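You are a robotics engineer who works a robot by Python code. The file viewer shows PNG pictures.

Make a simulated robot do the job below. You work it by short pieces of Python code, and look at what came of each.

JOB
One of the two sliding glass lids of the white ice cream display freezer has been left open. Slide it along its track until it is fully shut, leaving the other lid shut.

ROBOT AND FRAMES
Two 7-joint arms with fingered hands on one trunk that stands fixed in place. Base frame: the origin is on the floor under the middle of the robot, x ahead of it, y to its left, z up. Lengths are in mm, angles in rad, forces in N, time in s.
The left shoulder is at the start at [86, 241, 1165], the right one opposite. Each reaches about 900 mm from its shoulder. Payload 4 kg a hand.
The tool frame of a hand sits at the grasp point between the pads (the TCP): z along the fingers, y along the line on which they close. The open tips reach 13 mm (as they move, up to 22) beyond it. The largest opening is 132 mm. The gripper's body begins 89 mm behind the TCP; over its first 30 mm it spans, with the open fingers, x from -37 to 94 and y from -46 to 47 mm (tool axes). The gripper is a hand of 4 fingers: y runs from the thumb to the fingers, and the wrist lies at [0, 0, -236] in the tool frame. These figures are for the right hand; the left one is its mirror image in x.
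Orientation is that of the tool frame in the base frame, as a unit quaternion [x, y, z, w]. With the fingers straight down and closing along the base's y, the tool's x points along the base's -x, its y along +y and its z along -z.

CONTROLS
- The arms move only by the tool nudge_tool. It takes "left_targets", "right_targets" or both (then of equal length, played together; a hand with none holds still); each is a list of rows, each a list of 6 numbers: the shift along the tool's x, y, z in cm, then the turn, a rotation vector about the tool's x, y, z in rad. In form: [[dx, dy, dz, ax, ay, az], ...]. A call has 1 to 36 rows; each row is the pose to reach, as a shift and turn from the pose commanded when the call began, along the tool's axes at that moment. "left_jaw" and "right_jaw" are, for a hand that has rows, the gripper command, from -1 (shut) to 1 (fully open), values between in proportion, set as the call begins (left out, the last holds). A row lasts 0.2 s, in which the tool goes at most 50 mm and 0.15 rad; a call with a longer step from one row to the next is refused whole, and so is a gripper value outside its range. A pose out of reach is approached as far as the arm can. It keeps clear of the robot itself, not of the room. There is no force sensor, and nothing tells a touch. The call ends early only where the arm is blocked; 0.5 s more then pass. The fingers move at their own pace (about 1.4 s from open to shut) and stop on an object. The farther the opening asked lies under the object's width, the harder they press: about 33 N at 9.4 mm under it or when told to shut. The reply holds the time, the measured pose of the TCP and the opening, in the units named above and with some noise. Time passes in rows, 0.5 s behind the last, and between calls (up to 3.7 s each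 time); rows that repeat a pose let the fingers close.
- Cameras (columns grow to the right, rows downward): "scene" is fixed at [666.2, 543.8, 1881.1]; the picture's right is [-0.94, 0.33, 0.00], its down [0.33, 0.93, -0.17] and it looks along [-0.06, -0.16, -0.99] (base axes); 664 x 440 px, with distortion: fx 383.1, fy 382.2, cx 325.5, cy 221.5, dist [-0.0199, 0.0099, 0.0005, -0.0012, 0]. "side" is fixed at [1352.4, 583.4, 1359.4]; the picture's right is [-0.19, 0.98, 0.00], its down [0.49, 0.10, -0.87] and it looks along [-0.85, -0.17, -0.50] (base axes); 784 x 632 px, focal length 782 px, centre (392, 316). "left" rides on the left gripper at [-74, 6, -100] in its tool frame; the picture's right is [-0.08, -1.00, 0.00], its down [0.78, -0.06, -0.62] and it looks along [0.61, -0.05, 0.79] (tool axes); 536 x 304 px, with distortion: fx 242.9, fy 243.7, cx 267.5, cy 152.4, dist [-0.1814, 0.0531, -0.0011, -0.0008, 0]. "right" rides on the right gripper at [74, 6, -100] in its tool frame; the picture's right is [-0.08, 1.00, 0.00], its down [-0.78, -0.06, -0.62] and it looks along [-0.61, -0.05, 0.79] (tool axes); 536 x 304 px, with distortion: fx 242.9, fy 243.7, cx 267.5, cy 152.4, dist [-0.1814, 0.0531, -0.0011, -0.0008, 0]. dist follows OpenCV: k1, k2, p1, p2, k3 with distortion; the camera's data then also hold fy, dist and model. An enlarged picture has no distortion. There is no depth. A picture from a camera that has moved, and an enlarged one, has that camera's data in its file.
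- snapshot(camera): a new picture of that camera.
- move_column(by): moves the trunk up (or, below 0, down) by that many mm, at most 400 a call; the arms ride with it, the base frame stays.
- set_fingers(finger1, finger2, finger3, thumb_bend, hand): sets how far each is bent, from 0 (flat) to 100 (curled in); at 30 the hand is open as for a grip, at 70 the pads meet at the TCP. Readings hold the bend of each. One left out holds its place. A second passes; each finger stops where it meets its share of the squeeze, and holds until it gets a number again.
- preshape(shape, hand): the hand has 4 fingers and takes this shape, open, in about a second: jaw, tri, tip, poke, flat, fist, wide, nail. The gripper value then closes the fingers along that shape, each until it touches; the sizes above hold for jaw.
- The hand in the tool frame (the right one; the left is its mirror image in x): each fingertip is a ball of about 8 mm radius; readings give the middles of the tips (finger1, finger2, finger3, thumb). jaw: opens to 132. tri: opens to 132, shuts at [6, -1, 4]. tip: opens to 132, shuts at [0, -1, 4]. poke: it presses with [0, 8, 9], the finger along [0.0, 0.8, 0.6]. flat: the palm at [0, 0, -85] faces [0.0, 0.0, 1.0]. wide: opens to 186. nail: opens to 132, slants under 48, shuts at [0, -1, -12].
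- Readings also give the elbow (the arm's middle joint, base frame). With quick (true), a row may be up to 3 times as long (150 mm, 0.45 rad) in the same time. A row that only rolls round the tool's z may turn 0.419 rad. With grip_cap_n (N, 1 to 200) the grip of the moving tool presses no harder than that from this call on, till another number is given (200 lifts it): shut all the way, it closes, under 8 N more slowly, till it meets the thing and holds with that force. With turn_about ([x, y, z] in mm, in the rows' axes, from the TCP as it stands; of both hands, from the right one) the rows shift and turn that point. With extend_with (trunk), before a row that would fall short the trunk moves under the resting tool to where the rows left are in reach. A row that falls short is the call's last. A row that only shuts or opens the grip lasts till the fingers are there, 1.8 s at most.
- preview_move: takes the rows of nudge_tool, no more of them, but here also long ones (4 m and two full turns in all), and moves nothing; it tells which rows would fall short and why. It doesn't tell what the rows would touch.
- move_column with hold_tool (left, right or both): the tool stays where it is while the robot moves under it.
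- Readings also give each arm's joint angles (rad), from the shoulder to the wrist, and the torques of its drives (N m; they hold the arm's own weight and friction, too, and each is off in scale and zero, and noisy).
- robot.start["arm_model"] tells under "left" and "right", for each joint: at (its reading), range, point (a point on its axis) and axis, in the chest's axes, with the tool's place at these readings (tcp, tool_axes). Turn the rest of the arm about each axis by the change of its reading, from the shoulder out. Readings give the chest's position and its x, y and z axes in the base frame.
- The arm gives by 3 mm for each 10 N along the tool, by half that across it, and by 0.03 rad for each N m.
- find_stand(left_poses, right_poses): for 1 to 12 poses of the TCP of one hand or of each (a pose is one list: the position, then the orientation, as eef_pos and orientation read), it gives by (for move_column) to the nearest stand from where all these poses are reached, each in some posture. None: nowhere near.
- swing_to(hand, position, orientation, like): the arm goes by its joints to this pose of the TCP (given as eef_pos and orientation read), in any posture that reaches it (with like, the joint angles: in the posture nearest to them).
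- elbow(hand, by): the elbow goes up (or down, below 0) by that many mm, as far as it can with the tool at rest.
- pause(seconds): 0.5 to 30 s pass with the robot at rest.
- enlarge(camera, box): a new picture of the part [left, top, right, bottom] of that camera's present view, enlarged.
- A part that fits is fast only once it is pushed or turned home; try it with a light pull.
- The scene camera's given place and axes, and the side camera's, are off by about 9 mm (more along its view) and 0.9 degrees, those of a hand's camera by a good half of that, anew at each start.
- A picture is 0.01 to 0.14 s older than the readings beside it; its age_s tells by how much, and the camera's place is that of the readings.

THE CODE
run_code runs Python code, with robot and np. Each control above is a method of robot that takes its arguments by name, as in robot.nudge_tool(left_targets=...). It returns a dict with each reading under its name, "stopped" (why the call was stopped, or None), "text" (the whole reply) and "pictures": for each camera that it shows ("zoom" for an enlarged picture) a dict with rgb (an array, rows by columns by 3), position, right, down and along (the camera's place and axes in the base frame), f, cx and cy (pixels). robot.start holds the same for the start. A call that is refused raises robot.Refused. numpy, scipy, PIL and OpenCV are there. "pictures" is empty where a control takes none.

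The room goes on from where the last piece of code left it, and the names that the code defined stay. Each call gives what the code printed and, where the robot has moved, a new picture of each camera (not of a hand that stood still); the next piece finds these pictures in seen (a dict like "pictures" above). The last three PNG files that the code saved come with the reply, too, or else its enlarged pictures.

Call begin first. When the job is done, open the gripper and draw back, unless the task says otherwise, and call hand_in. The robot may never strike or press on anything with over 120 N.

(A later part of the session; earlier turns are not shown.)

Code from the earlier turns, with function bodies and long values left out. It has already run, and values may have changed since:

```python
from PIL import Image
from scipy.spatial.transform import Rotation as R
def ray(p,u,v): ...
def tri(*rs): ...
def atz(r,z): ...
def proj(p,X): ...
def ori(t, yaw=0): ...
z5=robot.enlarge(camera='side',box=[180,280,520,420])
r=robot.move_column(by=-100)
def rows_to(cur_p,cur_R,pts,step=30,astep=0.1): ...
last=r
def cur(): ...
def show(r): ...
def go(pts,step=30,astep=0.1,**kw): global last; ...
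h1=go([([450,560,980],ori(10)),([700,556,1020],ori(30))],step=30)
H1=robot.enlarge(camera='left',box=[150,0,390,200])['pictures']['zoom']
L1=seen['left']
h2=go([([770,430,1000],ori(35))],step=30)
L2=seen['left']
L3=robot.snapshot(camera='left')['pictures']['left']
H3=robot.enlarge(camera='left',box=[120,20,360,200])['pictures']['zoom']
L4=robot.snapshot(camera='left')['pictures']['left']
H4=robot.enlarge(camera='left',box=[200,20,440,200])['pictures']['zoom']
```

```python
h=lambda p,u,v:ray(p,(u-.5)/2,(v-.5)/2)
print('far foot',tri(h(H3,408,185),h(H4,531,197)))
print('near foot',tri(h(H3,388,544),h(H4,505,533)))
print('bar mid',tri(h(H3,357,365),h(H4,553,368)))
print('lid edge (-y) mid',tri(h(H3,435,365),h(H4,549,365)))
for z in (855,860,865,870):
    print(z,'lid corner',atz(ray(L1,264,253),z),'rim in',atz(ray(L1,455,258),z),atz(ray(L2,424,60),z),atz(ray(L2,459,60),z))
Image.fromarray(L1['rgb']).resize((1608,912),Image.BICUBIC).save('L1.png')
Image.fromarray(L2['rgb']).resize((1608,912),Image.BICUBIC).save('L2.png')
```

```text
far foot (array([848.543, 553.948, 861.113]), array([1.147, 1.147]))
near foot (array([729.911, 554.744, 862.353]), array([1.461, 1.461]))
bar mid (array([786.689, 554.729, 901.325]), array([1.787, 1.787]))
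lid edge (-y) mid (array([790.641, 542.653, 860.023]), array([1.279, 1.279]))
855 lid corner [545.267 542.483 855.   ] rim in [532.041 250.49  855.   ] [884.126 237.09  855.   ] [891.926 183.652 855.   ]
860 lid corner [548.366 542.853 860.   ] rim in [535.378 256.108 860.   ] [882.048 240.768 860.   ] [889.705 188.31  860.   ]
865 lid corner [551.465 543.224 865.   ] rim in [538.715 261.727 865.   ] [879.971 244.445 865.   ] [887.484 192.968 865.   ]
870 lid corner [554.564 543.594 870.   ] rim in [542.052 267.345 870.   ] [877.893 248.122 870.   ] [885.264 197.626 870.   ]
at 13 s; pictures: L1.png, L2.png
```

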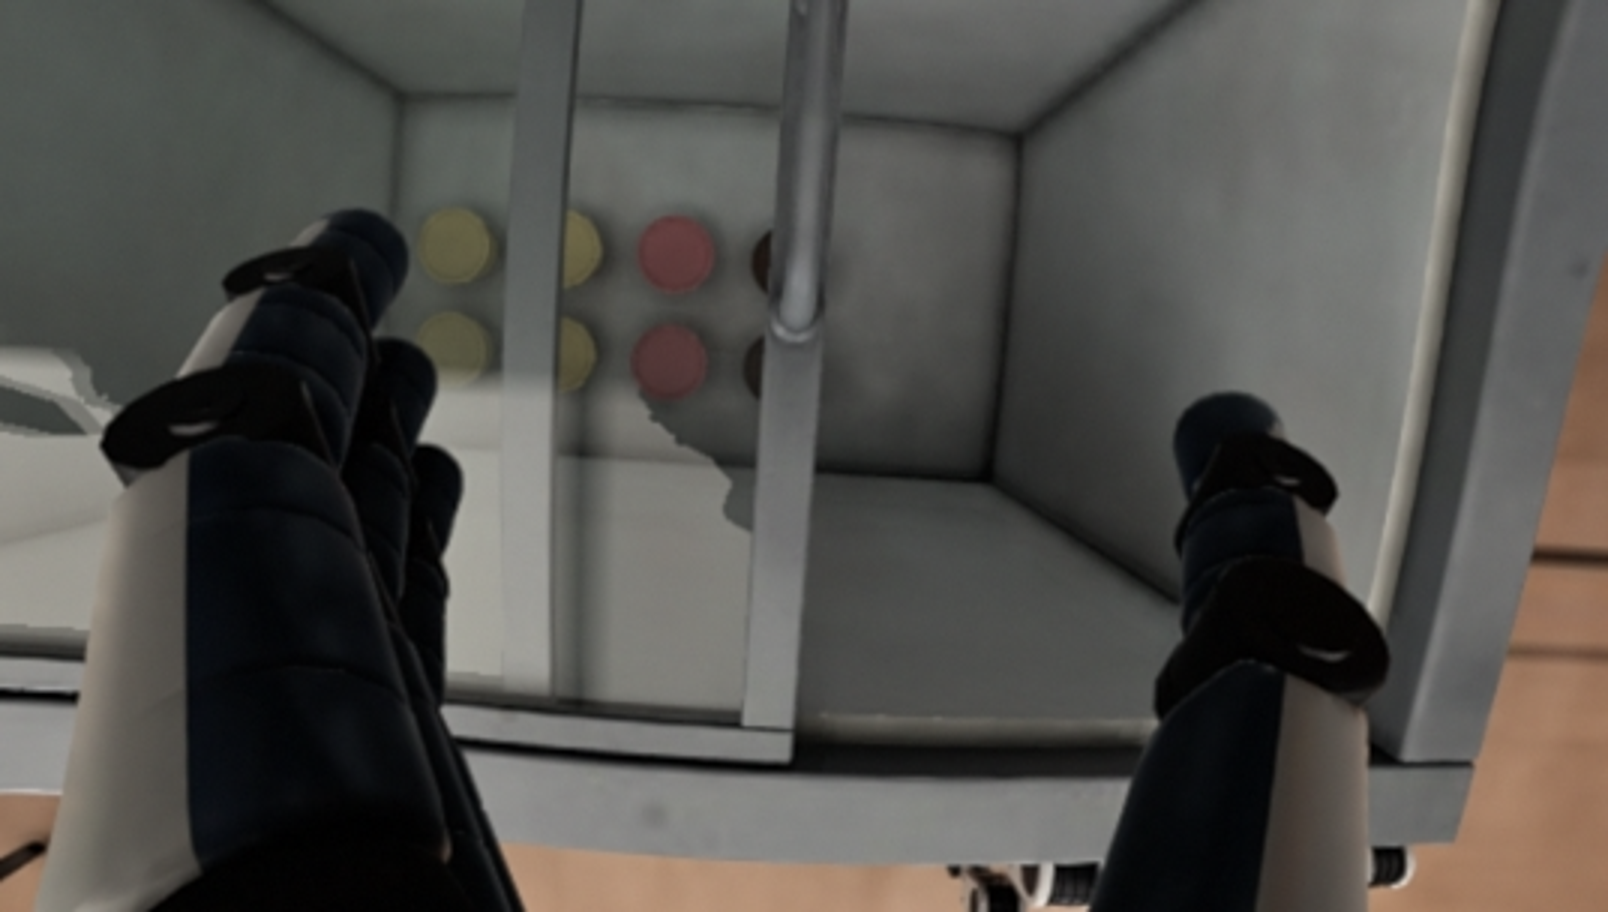

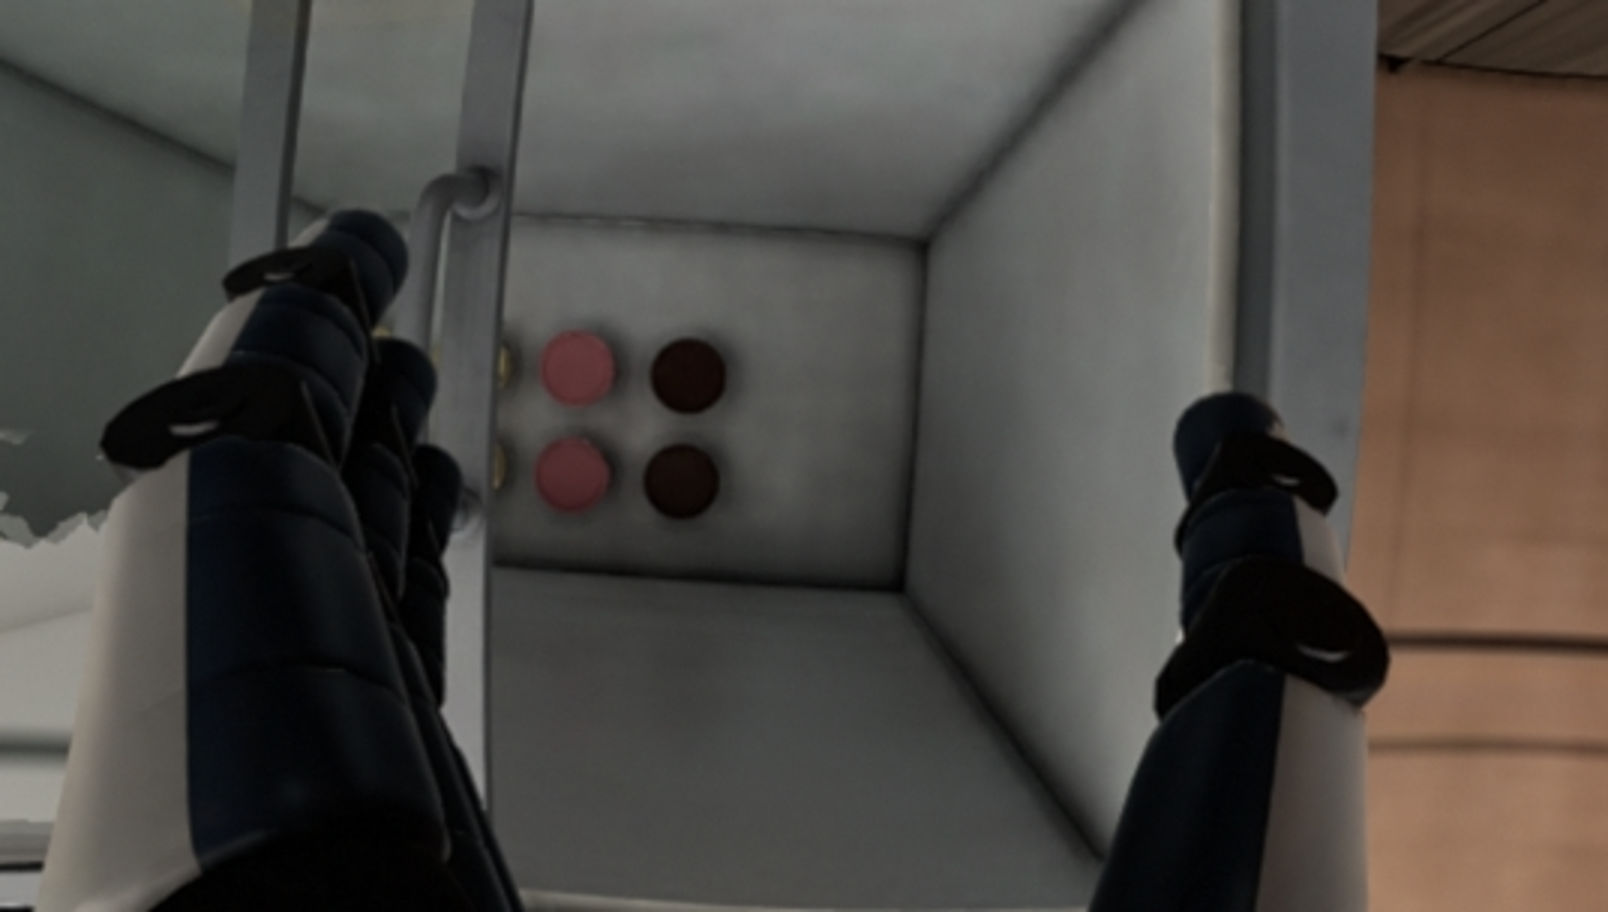

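```python
cp,cR=cur()
for t in (15,20,25,30,35):
    rows=rows_to(cp,cR,[([755,555,960],ori(t)),([785,555,899],ori(t)),([785,245,899],ori(t)),([770,245,980],ori(t))],step=25)
    print(t,len(rows),robot.preview_move(left_targets=rows)['text'])
```

```text
15 24 every row is in reach
left fingertips at the last pose, as now bent (base frame): [[793.0, 320.0, 978.0], [771.0, 320.0, 972.0], [749.0, 320.0, 966.0], [771.0, 170.0, 973.0]]
20 23 every row is in reach
left fingertips at the last pose, as now bent (base frame): [[793.0, 320.0, 980.0], [771.0, 320.0, 972.0], [750.0, 320.0, 964.0], [771.0, 170.0, 973.0]]
25 23 every row is in reach
left fingertips at the last pose, as now bent (base frame): [[793.0, 320.0, 982.0], [772.0, 320.0, 972.0], [751.0, 320.0, 963.0], [771.0, 170.0, 974.0]]
30 23 every row is in reach
left fingertips at the last pose, as now bent (base frame): [[792.0, 320.0, 984.0], [772.0, 320.0, 973.0], [752.0, 320.0, 961.0], [771.0, 170.0, 974.0]]
35 23 every row is in reach
left fingertips at the last pose, as now bent (base frame): [[791.0, 320.0, 986.0], [773.0, 320.0, 973.0], [754.0, 320.0, 960.0], [772.0, 170.0, 974.0]]
at 13 s; pictures: scene, side
```

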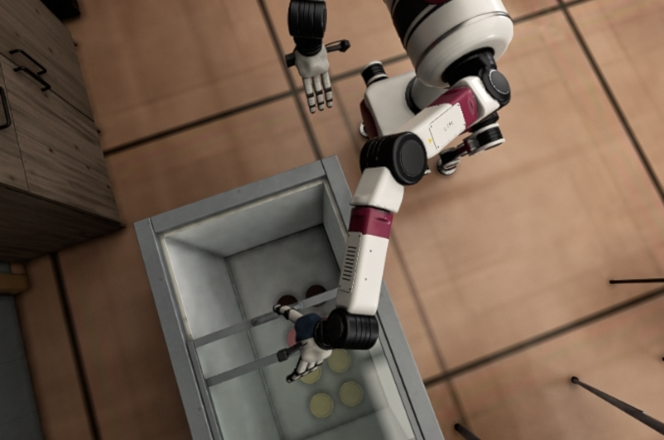

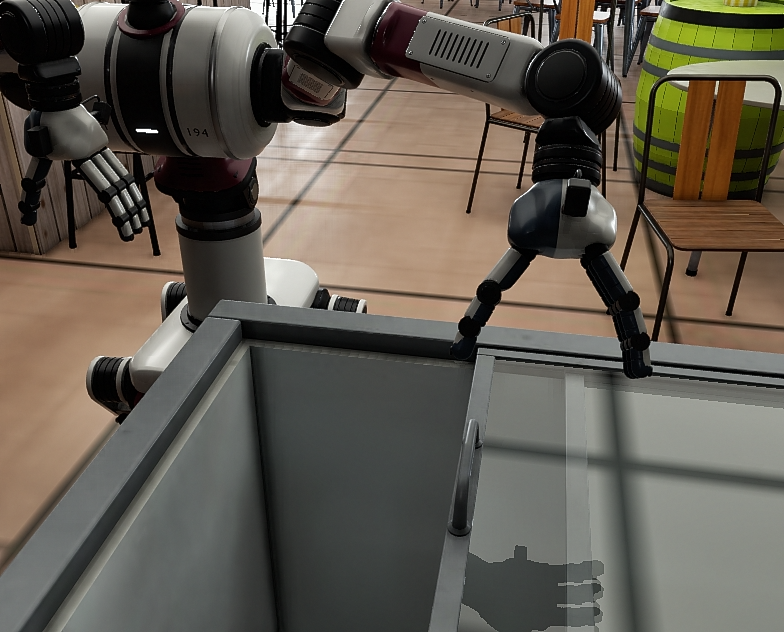

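```python
go([([770,555,950],ori(20))],step=20,astep=0.06,left_jaw=-0.1)
last=robot.pause(seconds=0.6);show(last)
print(last['left_fingertips'])
S=robot.enlarge(camera='side',box=[370,300,590,560])
```

```text
stopped None
  clock 14.8
  left_eef_pos [771.0, 556.1, 944.7]
  left_orientation [-0.001, 0.985, -0.001, 0.174]
  left_width 58.9
  left_bend [52.0, 52.0, 52.0, 52.0]
  left_joint angles [2.353, 0.166, -1.194, 0.813, 1.299, -1.307, 0.634]
  left_joint torques [17.68, -4.07, -4.59, -3.79, 0.19, 0.4, -0.12]
  left_elbow [470.8, 324.1, 1168.2]
  chest position [136.2, 0.3, 1069.0]
  right_eef_pos [502.6, 21.5, 961.4]
stopped None
  clock 15.4
  left_eef_pos [771.0, 556.0, 945.1]
  left_orientation [-0.001, 0.985, -0.002, 0.175]
  left_width 58.4
  left_bend [52.0, 52.0, 52.0, 52.0]
  left_joint angles [2.353, 0.166, -1.194, 0.813, 1.299, -1.307, 0.634]
  left_joint torques [17.59, -4.59, -4.82, -3.7, 0.15, 0.36, -0.08]
  left_elbow [471.9, 324.1, 1166.5]
  chest position [136.1, 0.2, 1069.0]
  right_eef_pos [502.6, 21.4, 961.5]
[[-23.0, 36.9, 5.2], [0.3, 36.7, 5.1], [22.6, 36.1, 4.5], [-0.5, -39.5, 4.3]]
at 15 s; pictures: scene, left, side, 044_zoom.png
```

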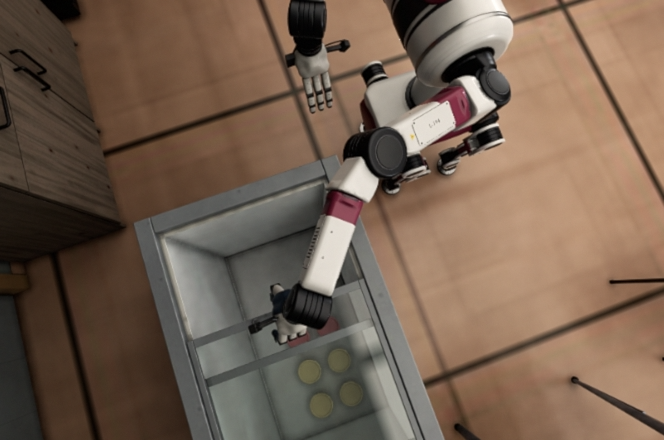

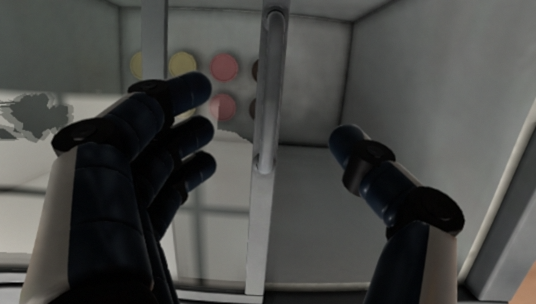

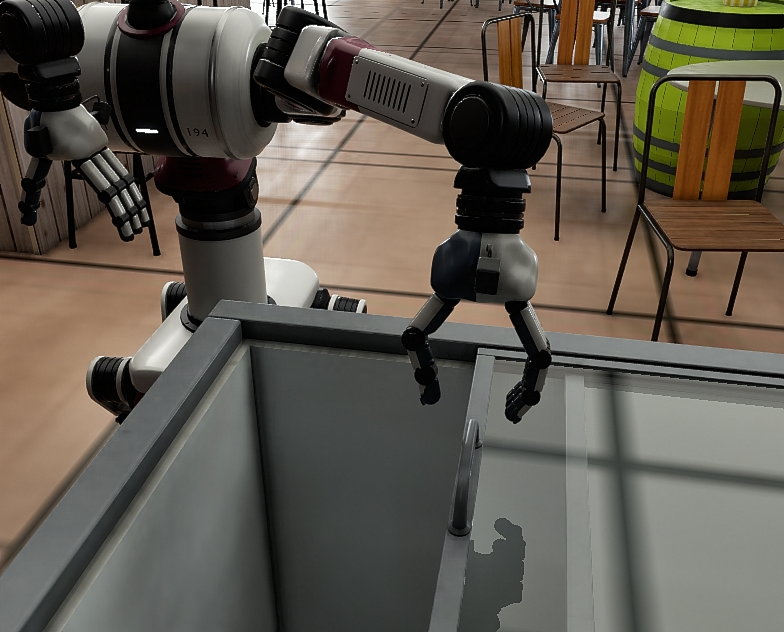

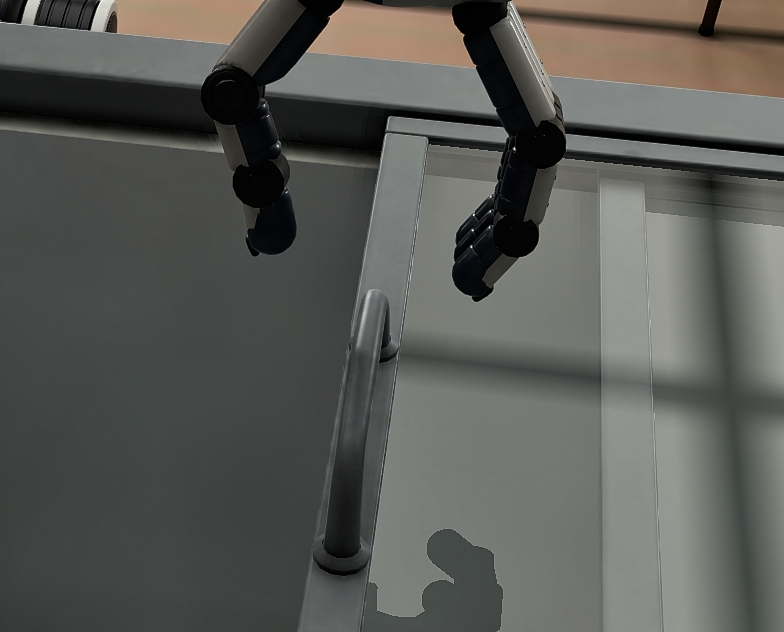

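```python
go([([786,555.5,906],ori(20))],step=10,astep=0.06)
last=robot.pause(seconds=0.5);show(last)
S=robot.enlarge(camera='side',box=[390,380,560,560])
```

```text
stopped None
  clock 16.6
  left_eef_pos [784.8, 555.3, 905.1]
  left_orientation [-0.002, 0.985, -0.001, 0.173]
  left_width 58.4
  left_bend [52.0, 52.0, 52.0, 52.0]
  left_joint angles [2.278, 0.185, -1.182, 0.759, 1.337, -1.267, 0.654]
  left_joint torques [18.15, -4.12, -4.31, -3.49, 0.25, 0.42, -0.13]
  left_elbow [478.9, 332.6, 1142.8]
  chest position [137.8, 0.5, 1067.6]
  right_eef_pos [500.5, 19.7, 961.3]
stopped None
  clock 17.1
  left_eef_pos [785.6, 555.1, 906.8]
  left_orientation [-0.001, 0.985, -0.002, 0.175]
  left_width 58.4
  left_bend [52.0, 52.0, 52.0, 52.0]
  left_joint angles [2.279, 0.183, -1.18, 0.761, 1.337, -1.265, 0.653]
  left_joint torques [18.26, -3.94, -4.66, -3.3, 0.16, 0.35, -0.07]
  left_elbow [475.4, 332.1, 1140.2]
  chest position [137.6, 0.4, 1067.7]
  right_eef_pos [500.4, 19.6, 961.4]
at 17 s; pictures: scene, left, side, 048_zoom.png
```

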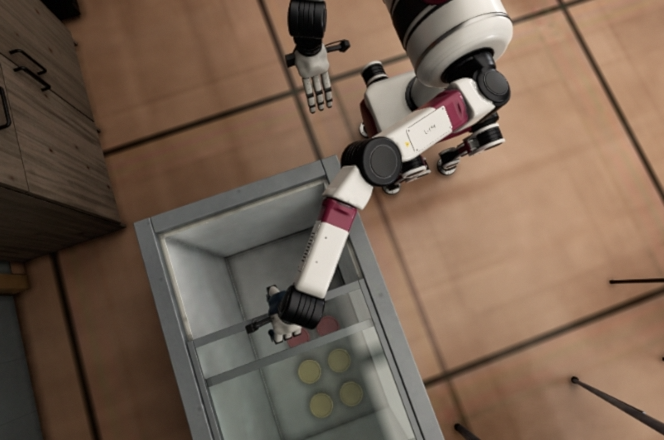

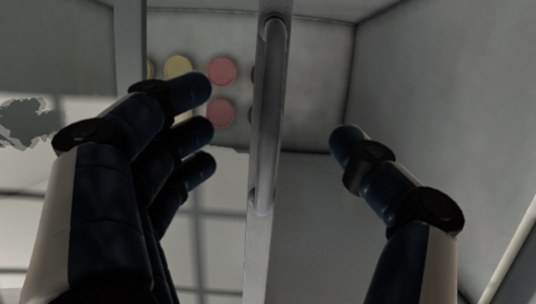

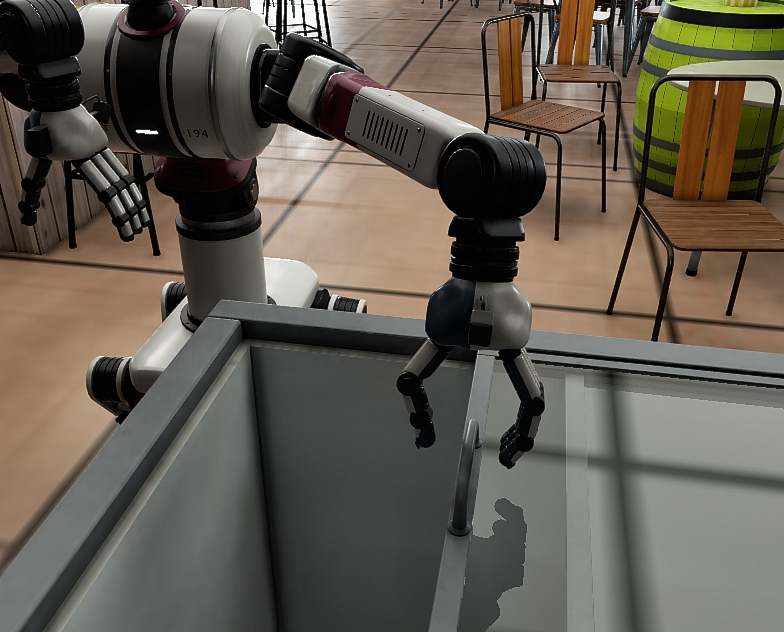

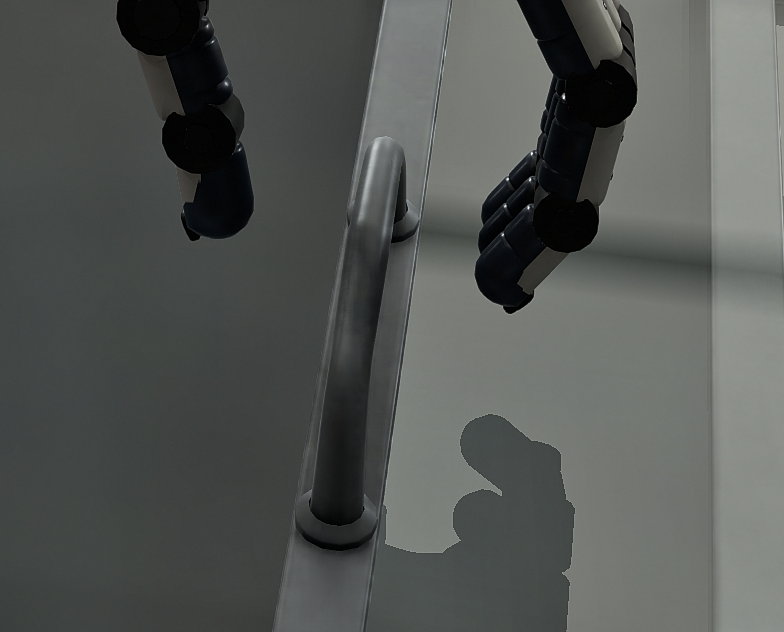

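```python
Sz=dict(S['pictures']['zoom']);cp,cR=cur()
tips=cp+cR.apply(np.array(last['left_fingertips']))
print(tips)
for t in tips: print(proj(Sz,t))
off=(np.array([221,205])-proj(Sz,tips[3])+np.array([502,278])-proj(Sz,tips[0]))/2
print(off)
Sz['cx']+=off[0];Sz['cy']+=off[1]
Lc=seen['left']
print('far',tri(ray(Sz,336,517),ray(Lc,275,25),h(H3,408,185),h(H4,531,197)))
print('near',tri(ray(Sz,384,217),h(H3,388,544),h(H4,505,533)))
for X in ([848.5,554,861],[730,554.7,862],[745,554.7,901],[787,554.7,901]): print(proj(Sz,X),proj(Lc,X))
```

```text
[[808.937 592.042 909.682]
 [787.029 591.781 901.752]
 [765.887 591.123 894.636]
 [787.601 515.586 903.105]]
[551.005 268.932]
[551.865 237.973]
[551.277 208.141]
[259.041 199.367]
[-43.523   7.351]
far (array([849.681, 554.749, 860.448]), array([1.19 , 1.938, 0.517, 2.309]))
near (array([729.7  , 555.555, 860.476]), array([1.563, 1.32 , 2.072]))
[328.851 511.369] [276.33   29.987]
[376.036 211.299] [262.383 198.37 ]
[379.251 133.176] [264.757 208.089]
[364.472 229.89 ] [270.399 138.982]
at 17 s; pictures: none, as the robot has not moved
```

```python
def shift(vs,**kw):
    # list of base-frame shifts (mm) from commanded pose; orientation unchanged
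    global last
    Rr=ori(20)
    rows=[[float(a) for a in Rr.inv().apply(v)/10]+[0,0,0] for v in vs]
    last=robot.nudge_tool(left_targets=rows,**kw);show(last);return last
shift([[0,0,-2],[0,0,-4.5]])
shift([[0,0,0]]*7,left_jaw=-1,grip_cap_n=20)
print(last['left_fingertips'])
S=robot.enlarge(camera='side',box=[390,380,560,560])
```

```text
stopped None
  clock 17.8
  left_eef_pos [785.8, 554.7, 903.7]
  left_orientation [-0.001, 0.985, -0.002, 0.175]
  left_width 58.4
  left_bend [52.0, 52.0, 52.0, 52.0]
  left_joint angles [2.274, 0.183, -1.176, 0.759, 1.339, -1.26, 0.654]
  left_joint torques [17.78, -3.78, -4.44, -3.29, 0.23, 0.45, -0.12]
  left_elbow [477.4, 333.9, 1136.8]
  chest position [137.6, 0.4, 1067.7]
  right_eef_pos [500.4, 19.6, 961.3]
stopped None
  clock 21.6
  left_eef_pos [785.9, 555.1, 903.7]
  left_orientation [-0.001, 0.984, -0.001, 0.176]
  left_width 4.4
  left_bend [70.0, 68.0, 68.0, 69.0]
  left_joint angles [2.272, 0.185, -1.175, 0.759, 1.339, -1.258, 0.653]
  left_joint torques [17.8, -3.43, -4.56, -3.49, 0.18, 0.47, -0.04]
  left_elbow [477.4, 333.9, 1136.8]
  chest position [137.5, 0.4, 1067.7]
  right_eef_pos [500.3, 19.6, 961.5]
[[-22.0, 6.7, 4.7], [-0.3, 12.3, 5.2], [22.6, 11.4, 4.4], [0.0, -11.0, 3.7]]
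at 22 s; pictures: scene, left, side, 052_zoom.png
```

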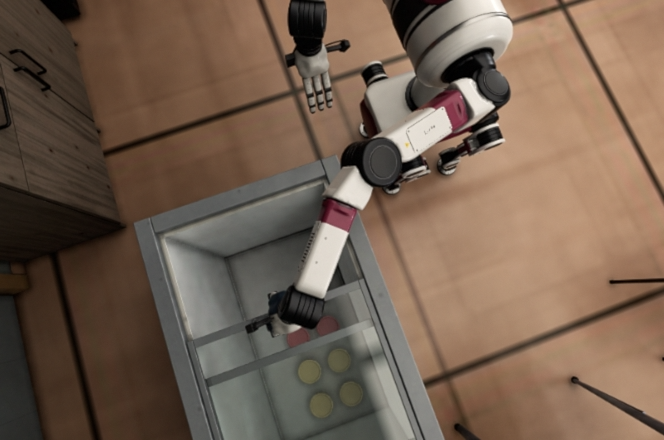

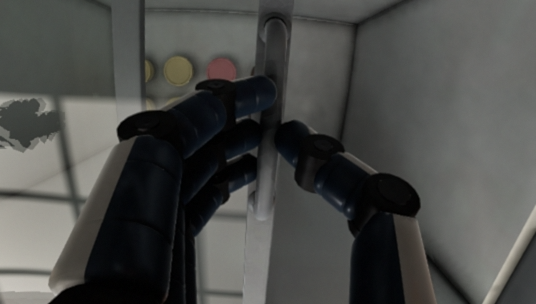

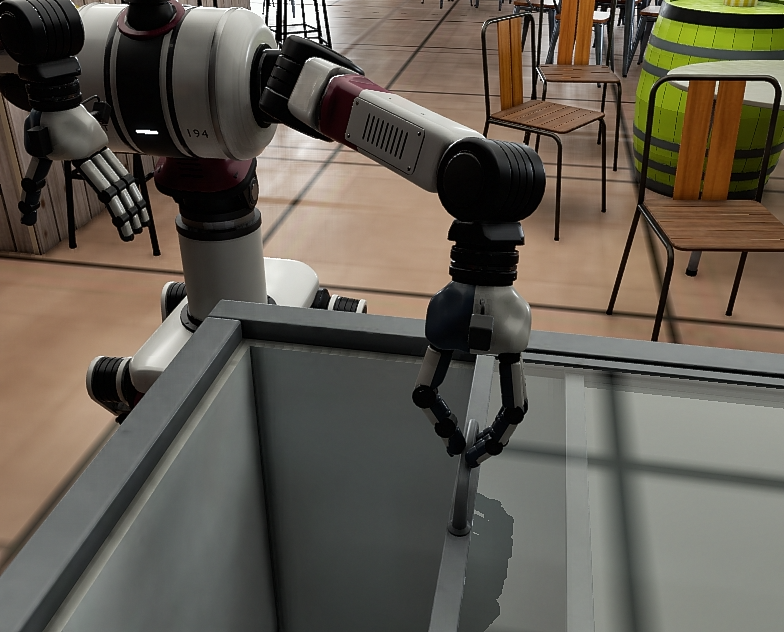

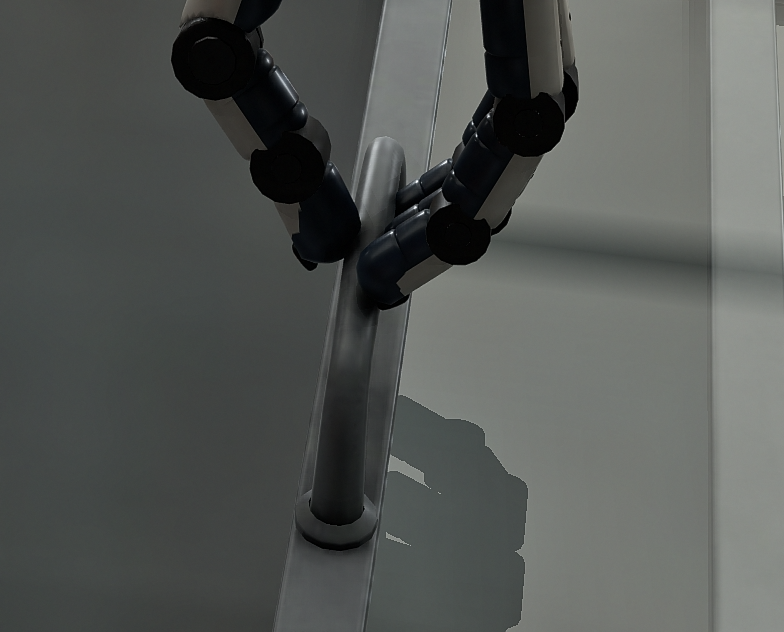

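```python
shift([[0,0,0]]*3,left_jaw=-0.5)
shift([[0,0,-3.5],[0,0,-7]])
shift([[0,0,0]]*3,left_jaw=-1,grip_cap_n=20)
print(last['left_fingertips'])
S=robot.enlarge(camera='side',box=[390,380,560,560])
```

```text
stopped None
  clock 23.4
  left_eef_pos [785.9, 555.2, 903.6]
  left_orientation [-0.001, 0.985, -0.002, 0.175]
  left_width 33.6
  left_bend [60.0, 60.0, 60.0, 60.0]
  left_joint angles [2.272, 0.185, -1.175, 0.756, 1.337, -1.26, 0.654]
  left_joint torques [17.82, -3.54, -4.55, -3.55, 0.14, 0.37, -0.07]
  left_elbow [477.4, 333.9, 1136.8]
  chest position [137.6, 0.4, 1067.7]
  right_eef_pos [500.3, 19.6, 961.4]
stopped None
  clock 24.1
  left_eef_pos [784.6, 555.2, 895.8]
  left_orientation [-0.001, 0.985, -0.002, 0.175]
  left_width 33.6
  left_bend [60.0, 60.0, 60.0, 60.0]
  left_joint angles [2.265, 0.183, -1.166, 0.766, 1.34, -1.246, 0.646]
  left_joint torques [17.74, -2.86, -4.67, -3.6, 0.17, 0.41, -0.07]
  left_elbow [479.9, 329.1, 1133.9]
  chest position [137.6, 0.4, 1067.7]
  right_eef_pos [500.4, 19.6, 961.4]
stopped None
  clock 26.7
  left_eef_pos [785.9, 556.7, 894.8]
  left_orientation [0.001, 0.985, 0.0, 0.173]
  left_width 6.6
  left_bend [69.0, 69.0, 71.0, 68.0]
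  left_joint angles [2.264, 0.183, -1.168, 0.763, 1.339, -1.248, 0.644]
  left_joint torques [19.08, -2.28, -5.57, -3.9, 0.01, 0.55, -0.13]
  left_elbow [479.9, 329.1, 1133.9]
  chest position [138.0, 0.5, 1067.6]
  right_eef_pos [500.7, 19.7, 961.5]
[[-22.1, 11.2, 5.0], [0.5, 9.9, 4.9], [23.7, 5.2, 4.4], [-0.2, -11.5, 2.4]]
at 27 s; pictures: scene, left, side, 057_zoom.png
```

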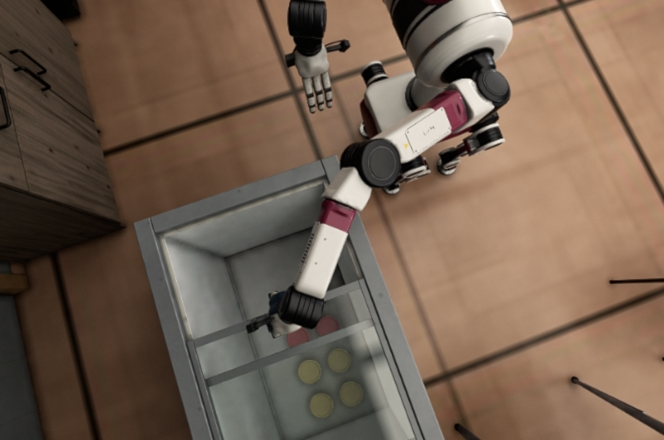

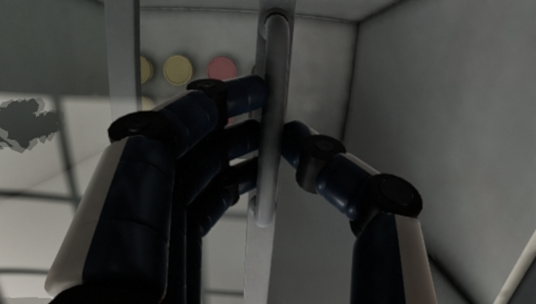

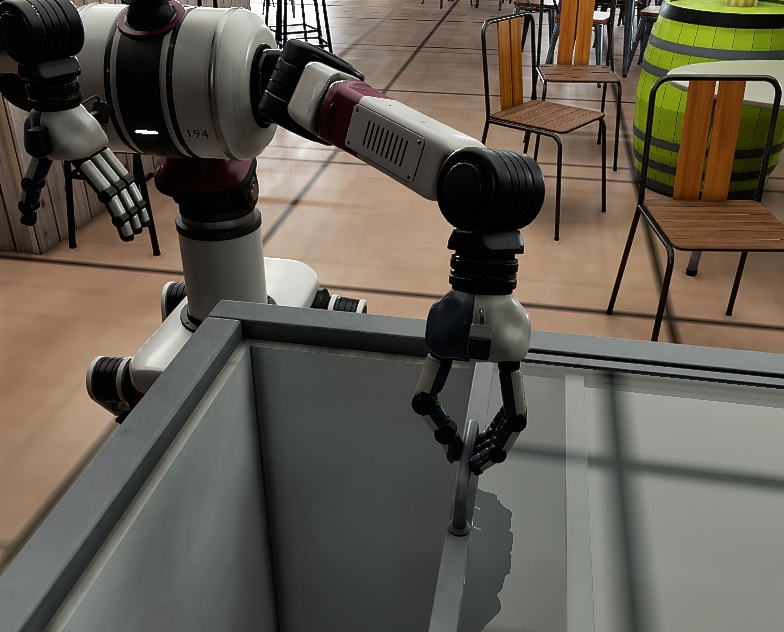

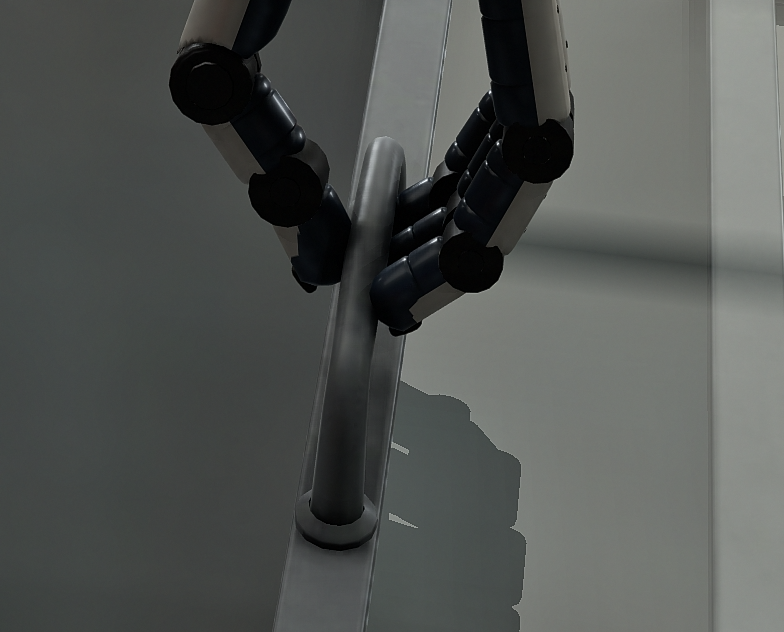

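```python
shift([[0,-d,0] for d in (3,8,15,24,33,42,50,56,60)])
print(last['left_fingertips'])
```

```text
stopped None
  clock 29.0
  left_eef_pos [785.9, 496.3, 894.2]
  left_orientation [-0.001, 0.985, 0.001, 0.175]
  left_width 5.7
  left_bend [68.0, 69.0, 71.0, 68.0]
  left_joint angles [2.314, -0.01, -1.155, 1.014, 1.372, -1.199, 0.597]
  left_joint torques [18.97, -3.74, -5.31, -4.4, 0.33, -0.36, -0.15]
  left_elbow [487.2, 264.0, 1152.1]
  chest position [137.6, 0.8, 1067.5]
  right_eef_pos [500.6, 19.8, 961.4]
[[-22.1, 11.2, 5.0], [0.2, 11.4, 5.0], [23.7, 5.2, 4.4], [0.0, -10.7, 2.3]]
at 29 s; pictures: scene, left, side
```

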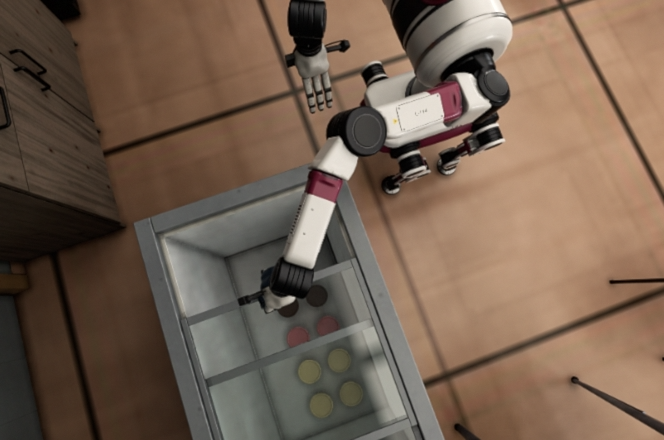

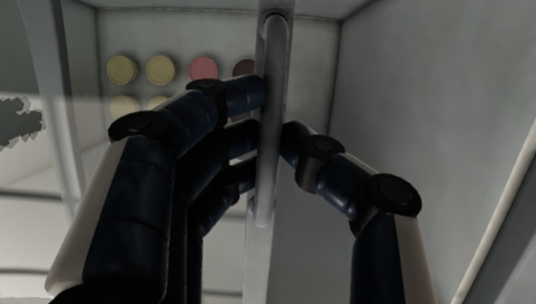

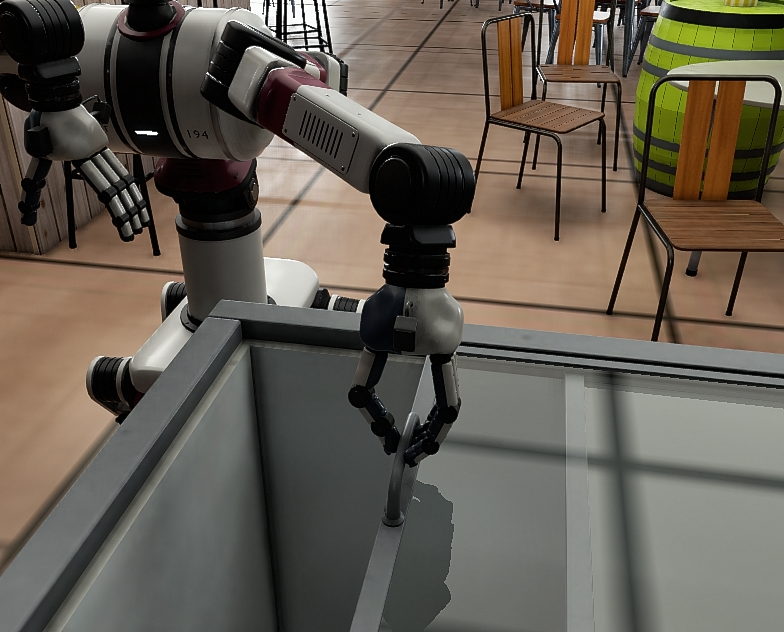

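```python
rr=[[0,-2*i,0,0,0,0] for i in range(1,6)]
pv=robot.preview_move(right_targets=rr)['text'];print(pv)
if 'every row' in pv:
    last=robot.nudge_tool(right_targets=rr);show(last)
ds=[4,12,24,38,52,66,80,94,108,122,136,150,164,176,186,194,200]
rows=[[0,-d/10,0,0,0,0] for d in ds]
pv=robot.preview_move(left_targets=rows+[[0,-24.5,0,0,0,0]])['text'];print(pv)
if 'every row' in pv:
    shift([[0,-d,0] for d in ds])
    print(last['left_fingertips'])
    S=robot.enlarge(camera='side',box=[60,280,340,560])
```

```text
every row is in reach
right fingertips at the last pose, as now bent (base frame): [[479.0, -6.0, 957.0], [502.0, -6.0, 957.0], [525.0, -6.0, 957.0], [502.0, -155.0, 958.0]]
stopped None
  clock 30.5
  left_eef_pos [785.9, 496.0, 894.0]
  left_orientation [-0.001, 0.985, 0.0, 0.174]
  left_width 5.7
  left_bend [69.0, 69.0, 71.0, 68.0]
  left_joint angles [2.313, -0.01, -1.155, 1.012, 1.37, -1.201, 0.6]
  left_joint torques [19.25, -4.16, -5.93, -4.33, 0.33, 0.09, -0.16]
  left_elbow [487.2, 264.0, 1152.1]
  chest position [137.6, 0.9, 1067.5]
  right_eef_pos [503.0, -77.7, 961.4]
every row is in reach
left fingertips at the last pose, as now bent (base frame): [[807.0, 261.0, 899.0], [786.0, 260.0, 890.0], [764.0, 255.0, 883.0], [785.0, 239.0, 892.0]]
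stopped None
  clock 35.1
  left_eef_pos [785.2, 295.6, 893.9]
  left_orientation [-0.002, 0.985, 0.001, 0.175]
  left_width 6.1
  left_bend [69.0, 69.0, 71.0, 68.0]
  left_joint angles [2.69, -0.187, -0.429, 1.351, 0.728, -0.735, 1.014]
  left_joint torques [17.19, -2.08, -2.6, -6.42, 0.23, -0.15, -0.26]
  left_elbow [435.1, 189.8, 1251.1]
  chest position [139.2, 0.8, 1065.4]
  right_eef_pos [503.4, -77.6, 961.0]
[[-23.0, 11.3, 2.9], [0.0, 10.5, 3.8], [23.7, 5.7, 3.8], [-0.9, -10.3, 2.7]]
at 35 s; pictures: scene, right, left, side, 065_zoom.png
```

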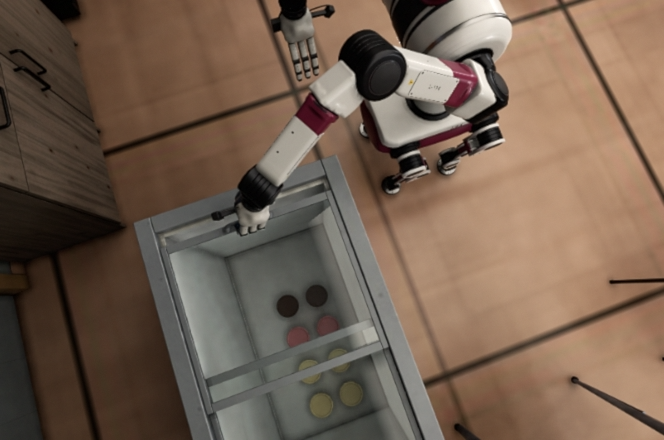

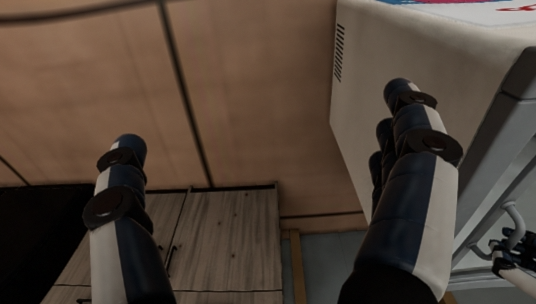

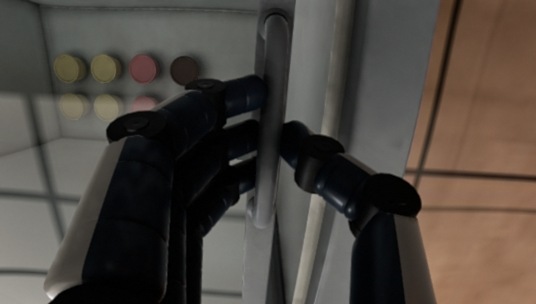

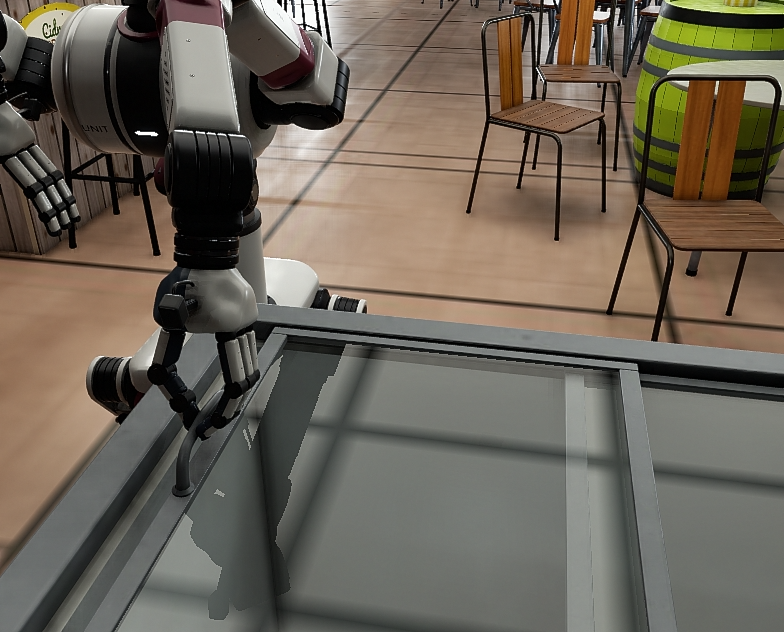

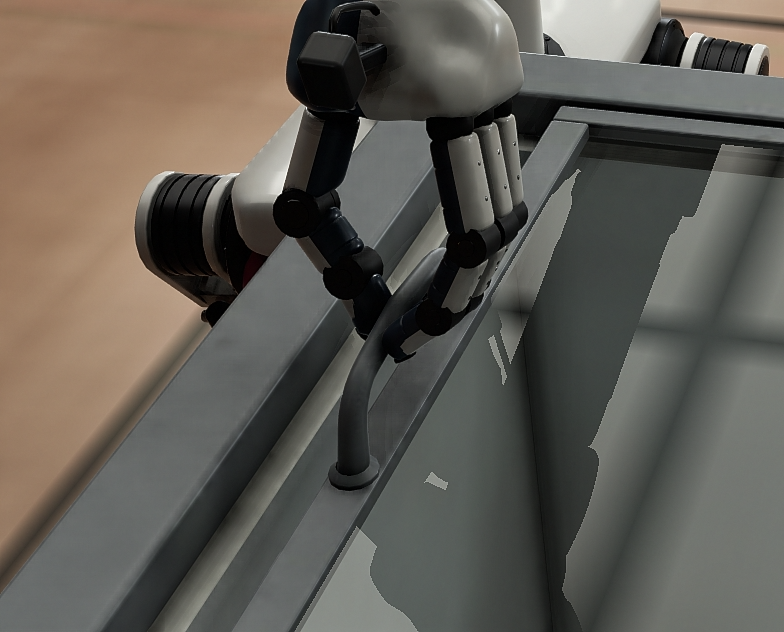

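```python
Z5=z5['pictures']['zoom'];Sz=S['pictures']['zoom']
print('lid0',atz(ray(Z5,688,311),865),'lid now',atz(ray(Sz,561,106),865))
for z in (865,868,871,875): print(z,'rim',atz(ray(Z5,139,249),z),atz(ray(Sz,104,630),z),'lid edge',atz(ray(Sz,217,630),865))
A=robot.enlarge(camera='scene',box=[280,160,360,215])
B=robot.enlarge(camera='scene',box=[135,215,215,270])
C=robot.enlarge(camera='side',box=[540,340,680,450])
```

```text
lid0 [566.995 534.195 865.   ] lid now [566.954 282.949 865.   ]
865 rim [561.222 235.868 865.   ] [954.938 238.294 865.   ] lid edge [947.063 278.677 865.   ]
868 rim [566.023 237.977 868.   ] [957.35  240.388 868.   ] lid edge [947.063 278.677 865.   ]
871 rim [570.824 240.086 871.   ] [959.762 242.482 871.   ] lid edge [947.063 278.677 865.   ]
875 rim [577.225 242.897 875.   ] [962.977 245.274 875.   ] lid edge [947.063 278.677 865.   ]
at 35 s; pictures: 067_zoom.png, 068_zoom.png, 069_zoom.png
```

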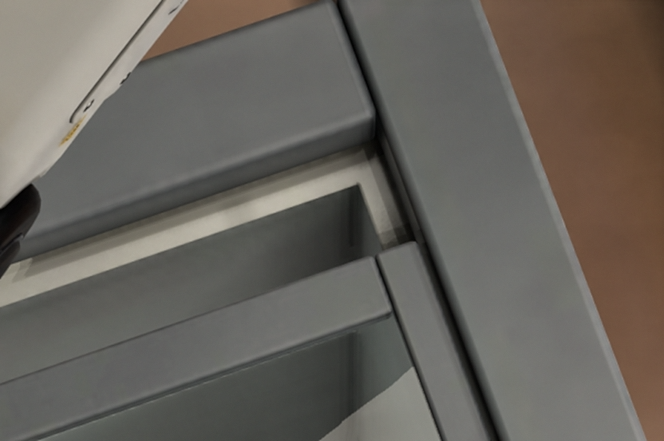

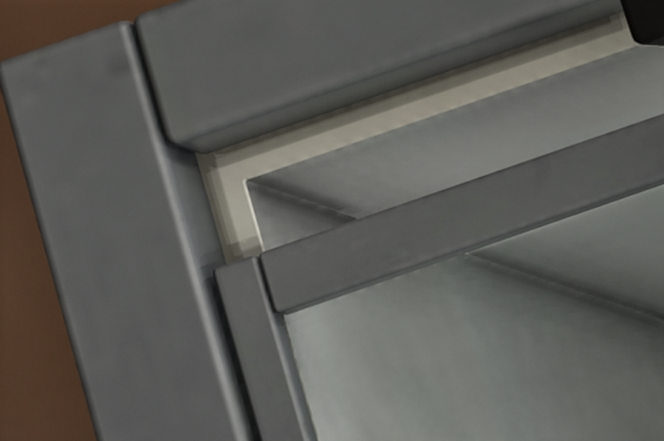

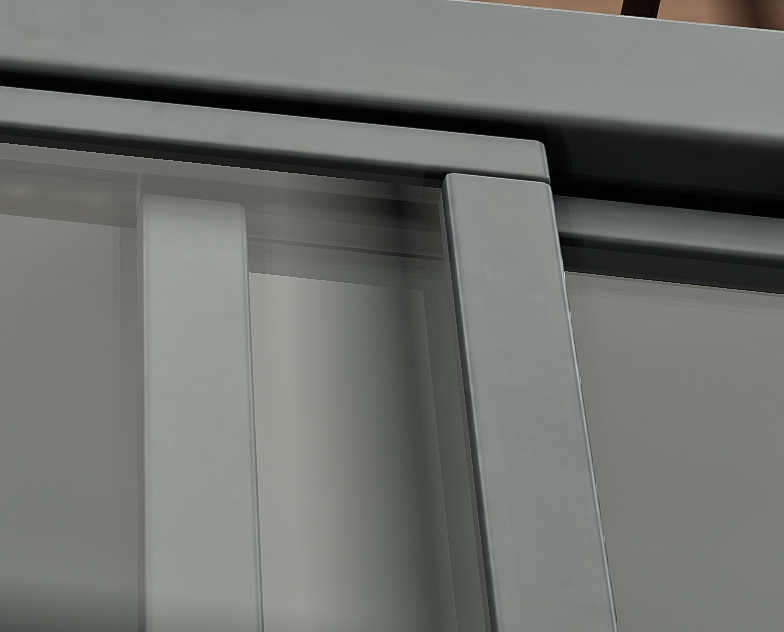

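```python
shift([[0,-d,0] for d in (4,10,16,22,27,30,32)])
print(last['left_fingertips'])
A=robot.enlarge(camera='scene',box=[280,160,360,215])
B=robot.enlarge(camera='scene',box=[135,215,215,270])
C=robot.enlarge(camera='side',box=[20,470,200,632])
```

```text
stopped None
  clock 36.8
  left_eef_pos [784.7, 263.1, 894.0]
  left_orientation [-0.002, 0.985, 0.001, 0.175]
  left_width 6.1
  left_bend [69.0, 69.0, 71.0, 68.0]
  left_joint angles [2.698, -0.248, -0.41, 1.365, 0.74, -0.73, 1.061]
  left_joint torques [17.11, -1.35, -2.36, -5.99, 0.09, -0.33, -0.22]
  left_elbow [430.9, 169.2, 1252.7]
  chest position [139.3, 0.8, 1065.4]
  right_eef_pos [504.1, -79.2, 961.3]
[[-23.0, 11.3, 2.9], [0.0, 10.5, 3.8], [23.7, 5.7, 3.8], [-0.9, -10.3, 2.7]]
at 37 s; pictures: scene, left, side, 071_zoom.png, 072_zoom.png, 073_zoom.png
```

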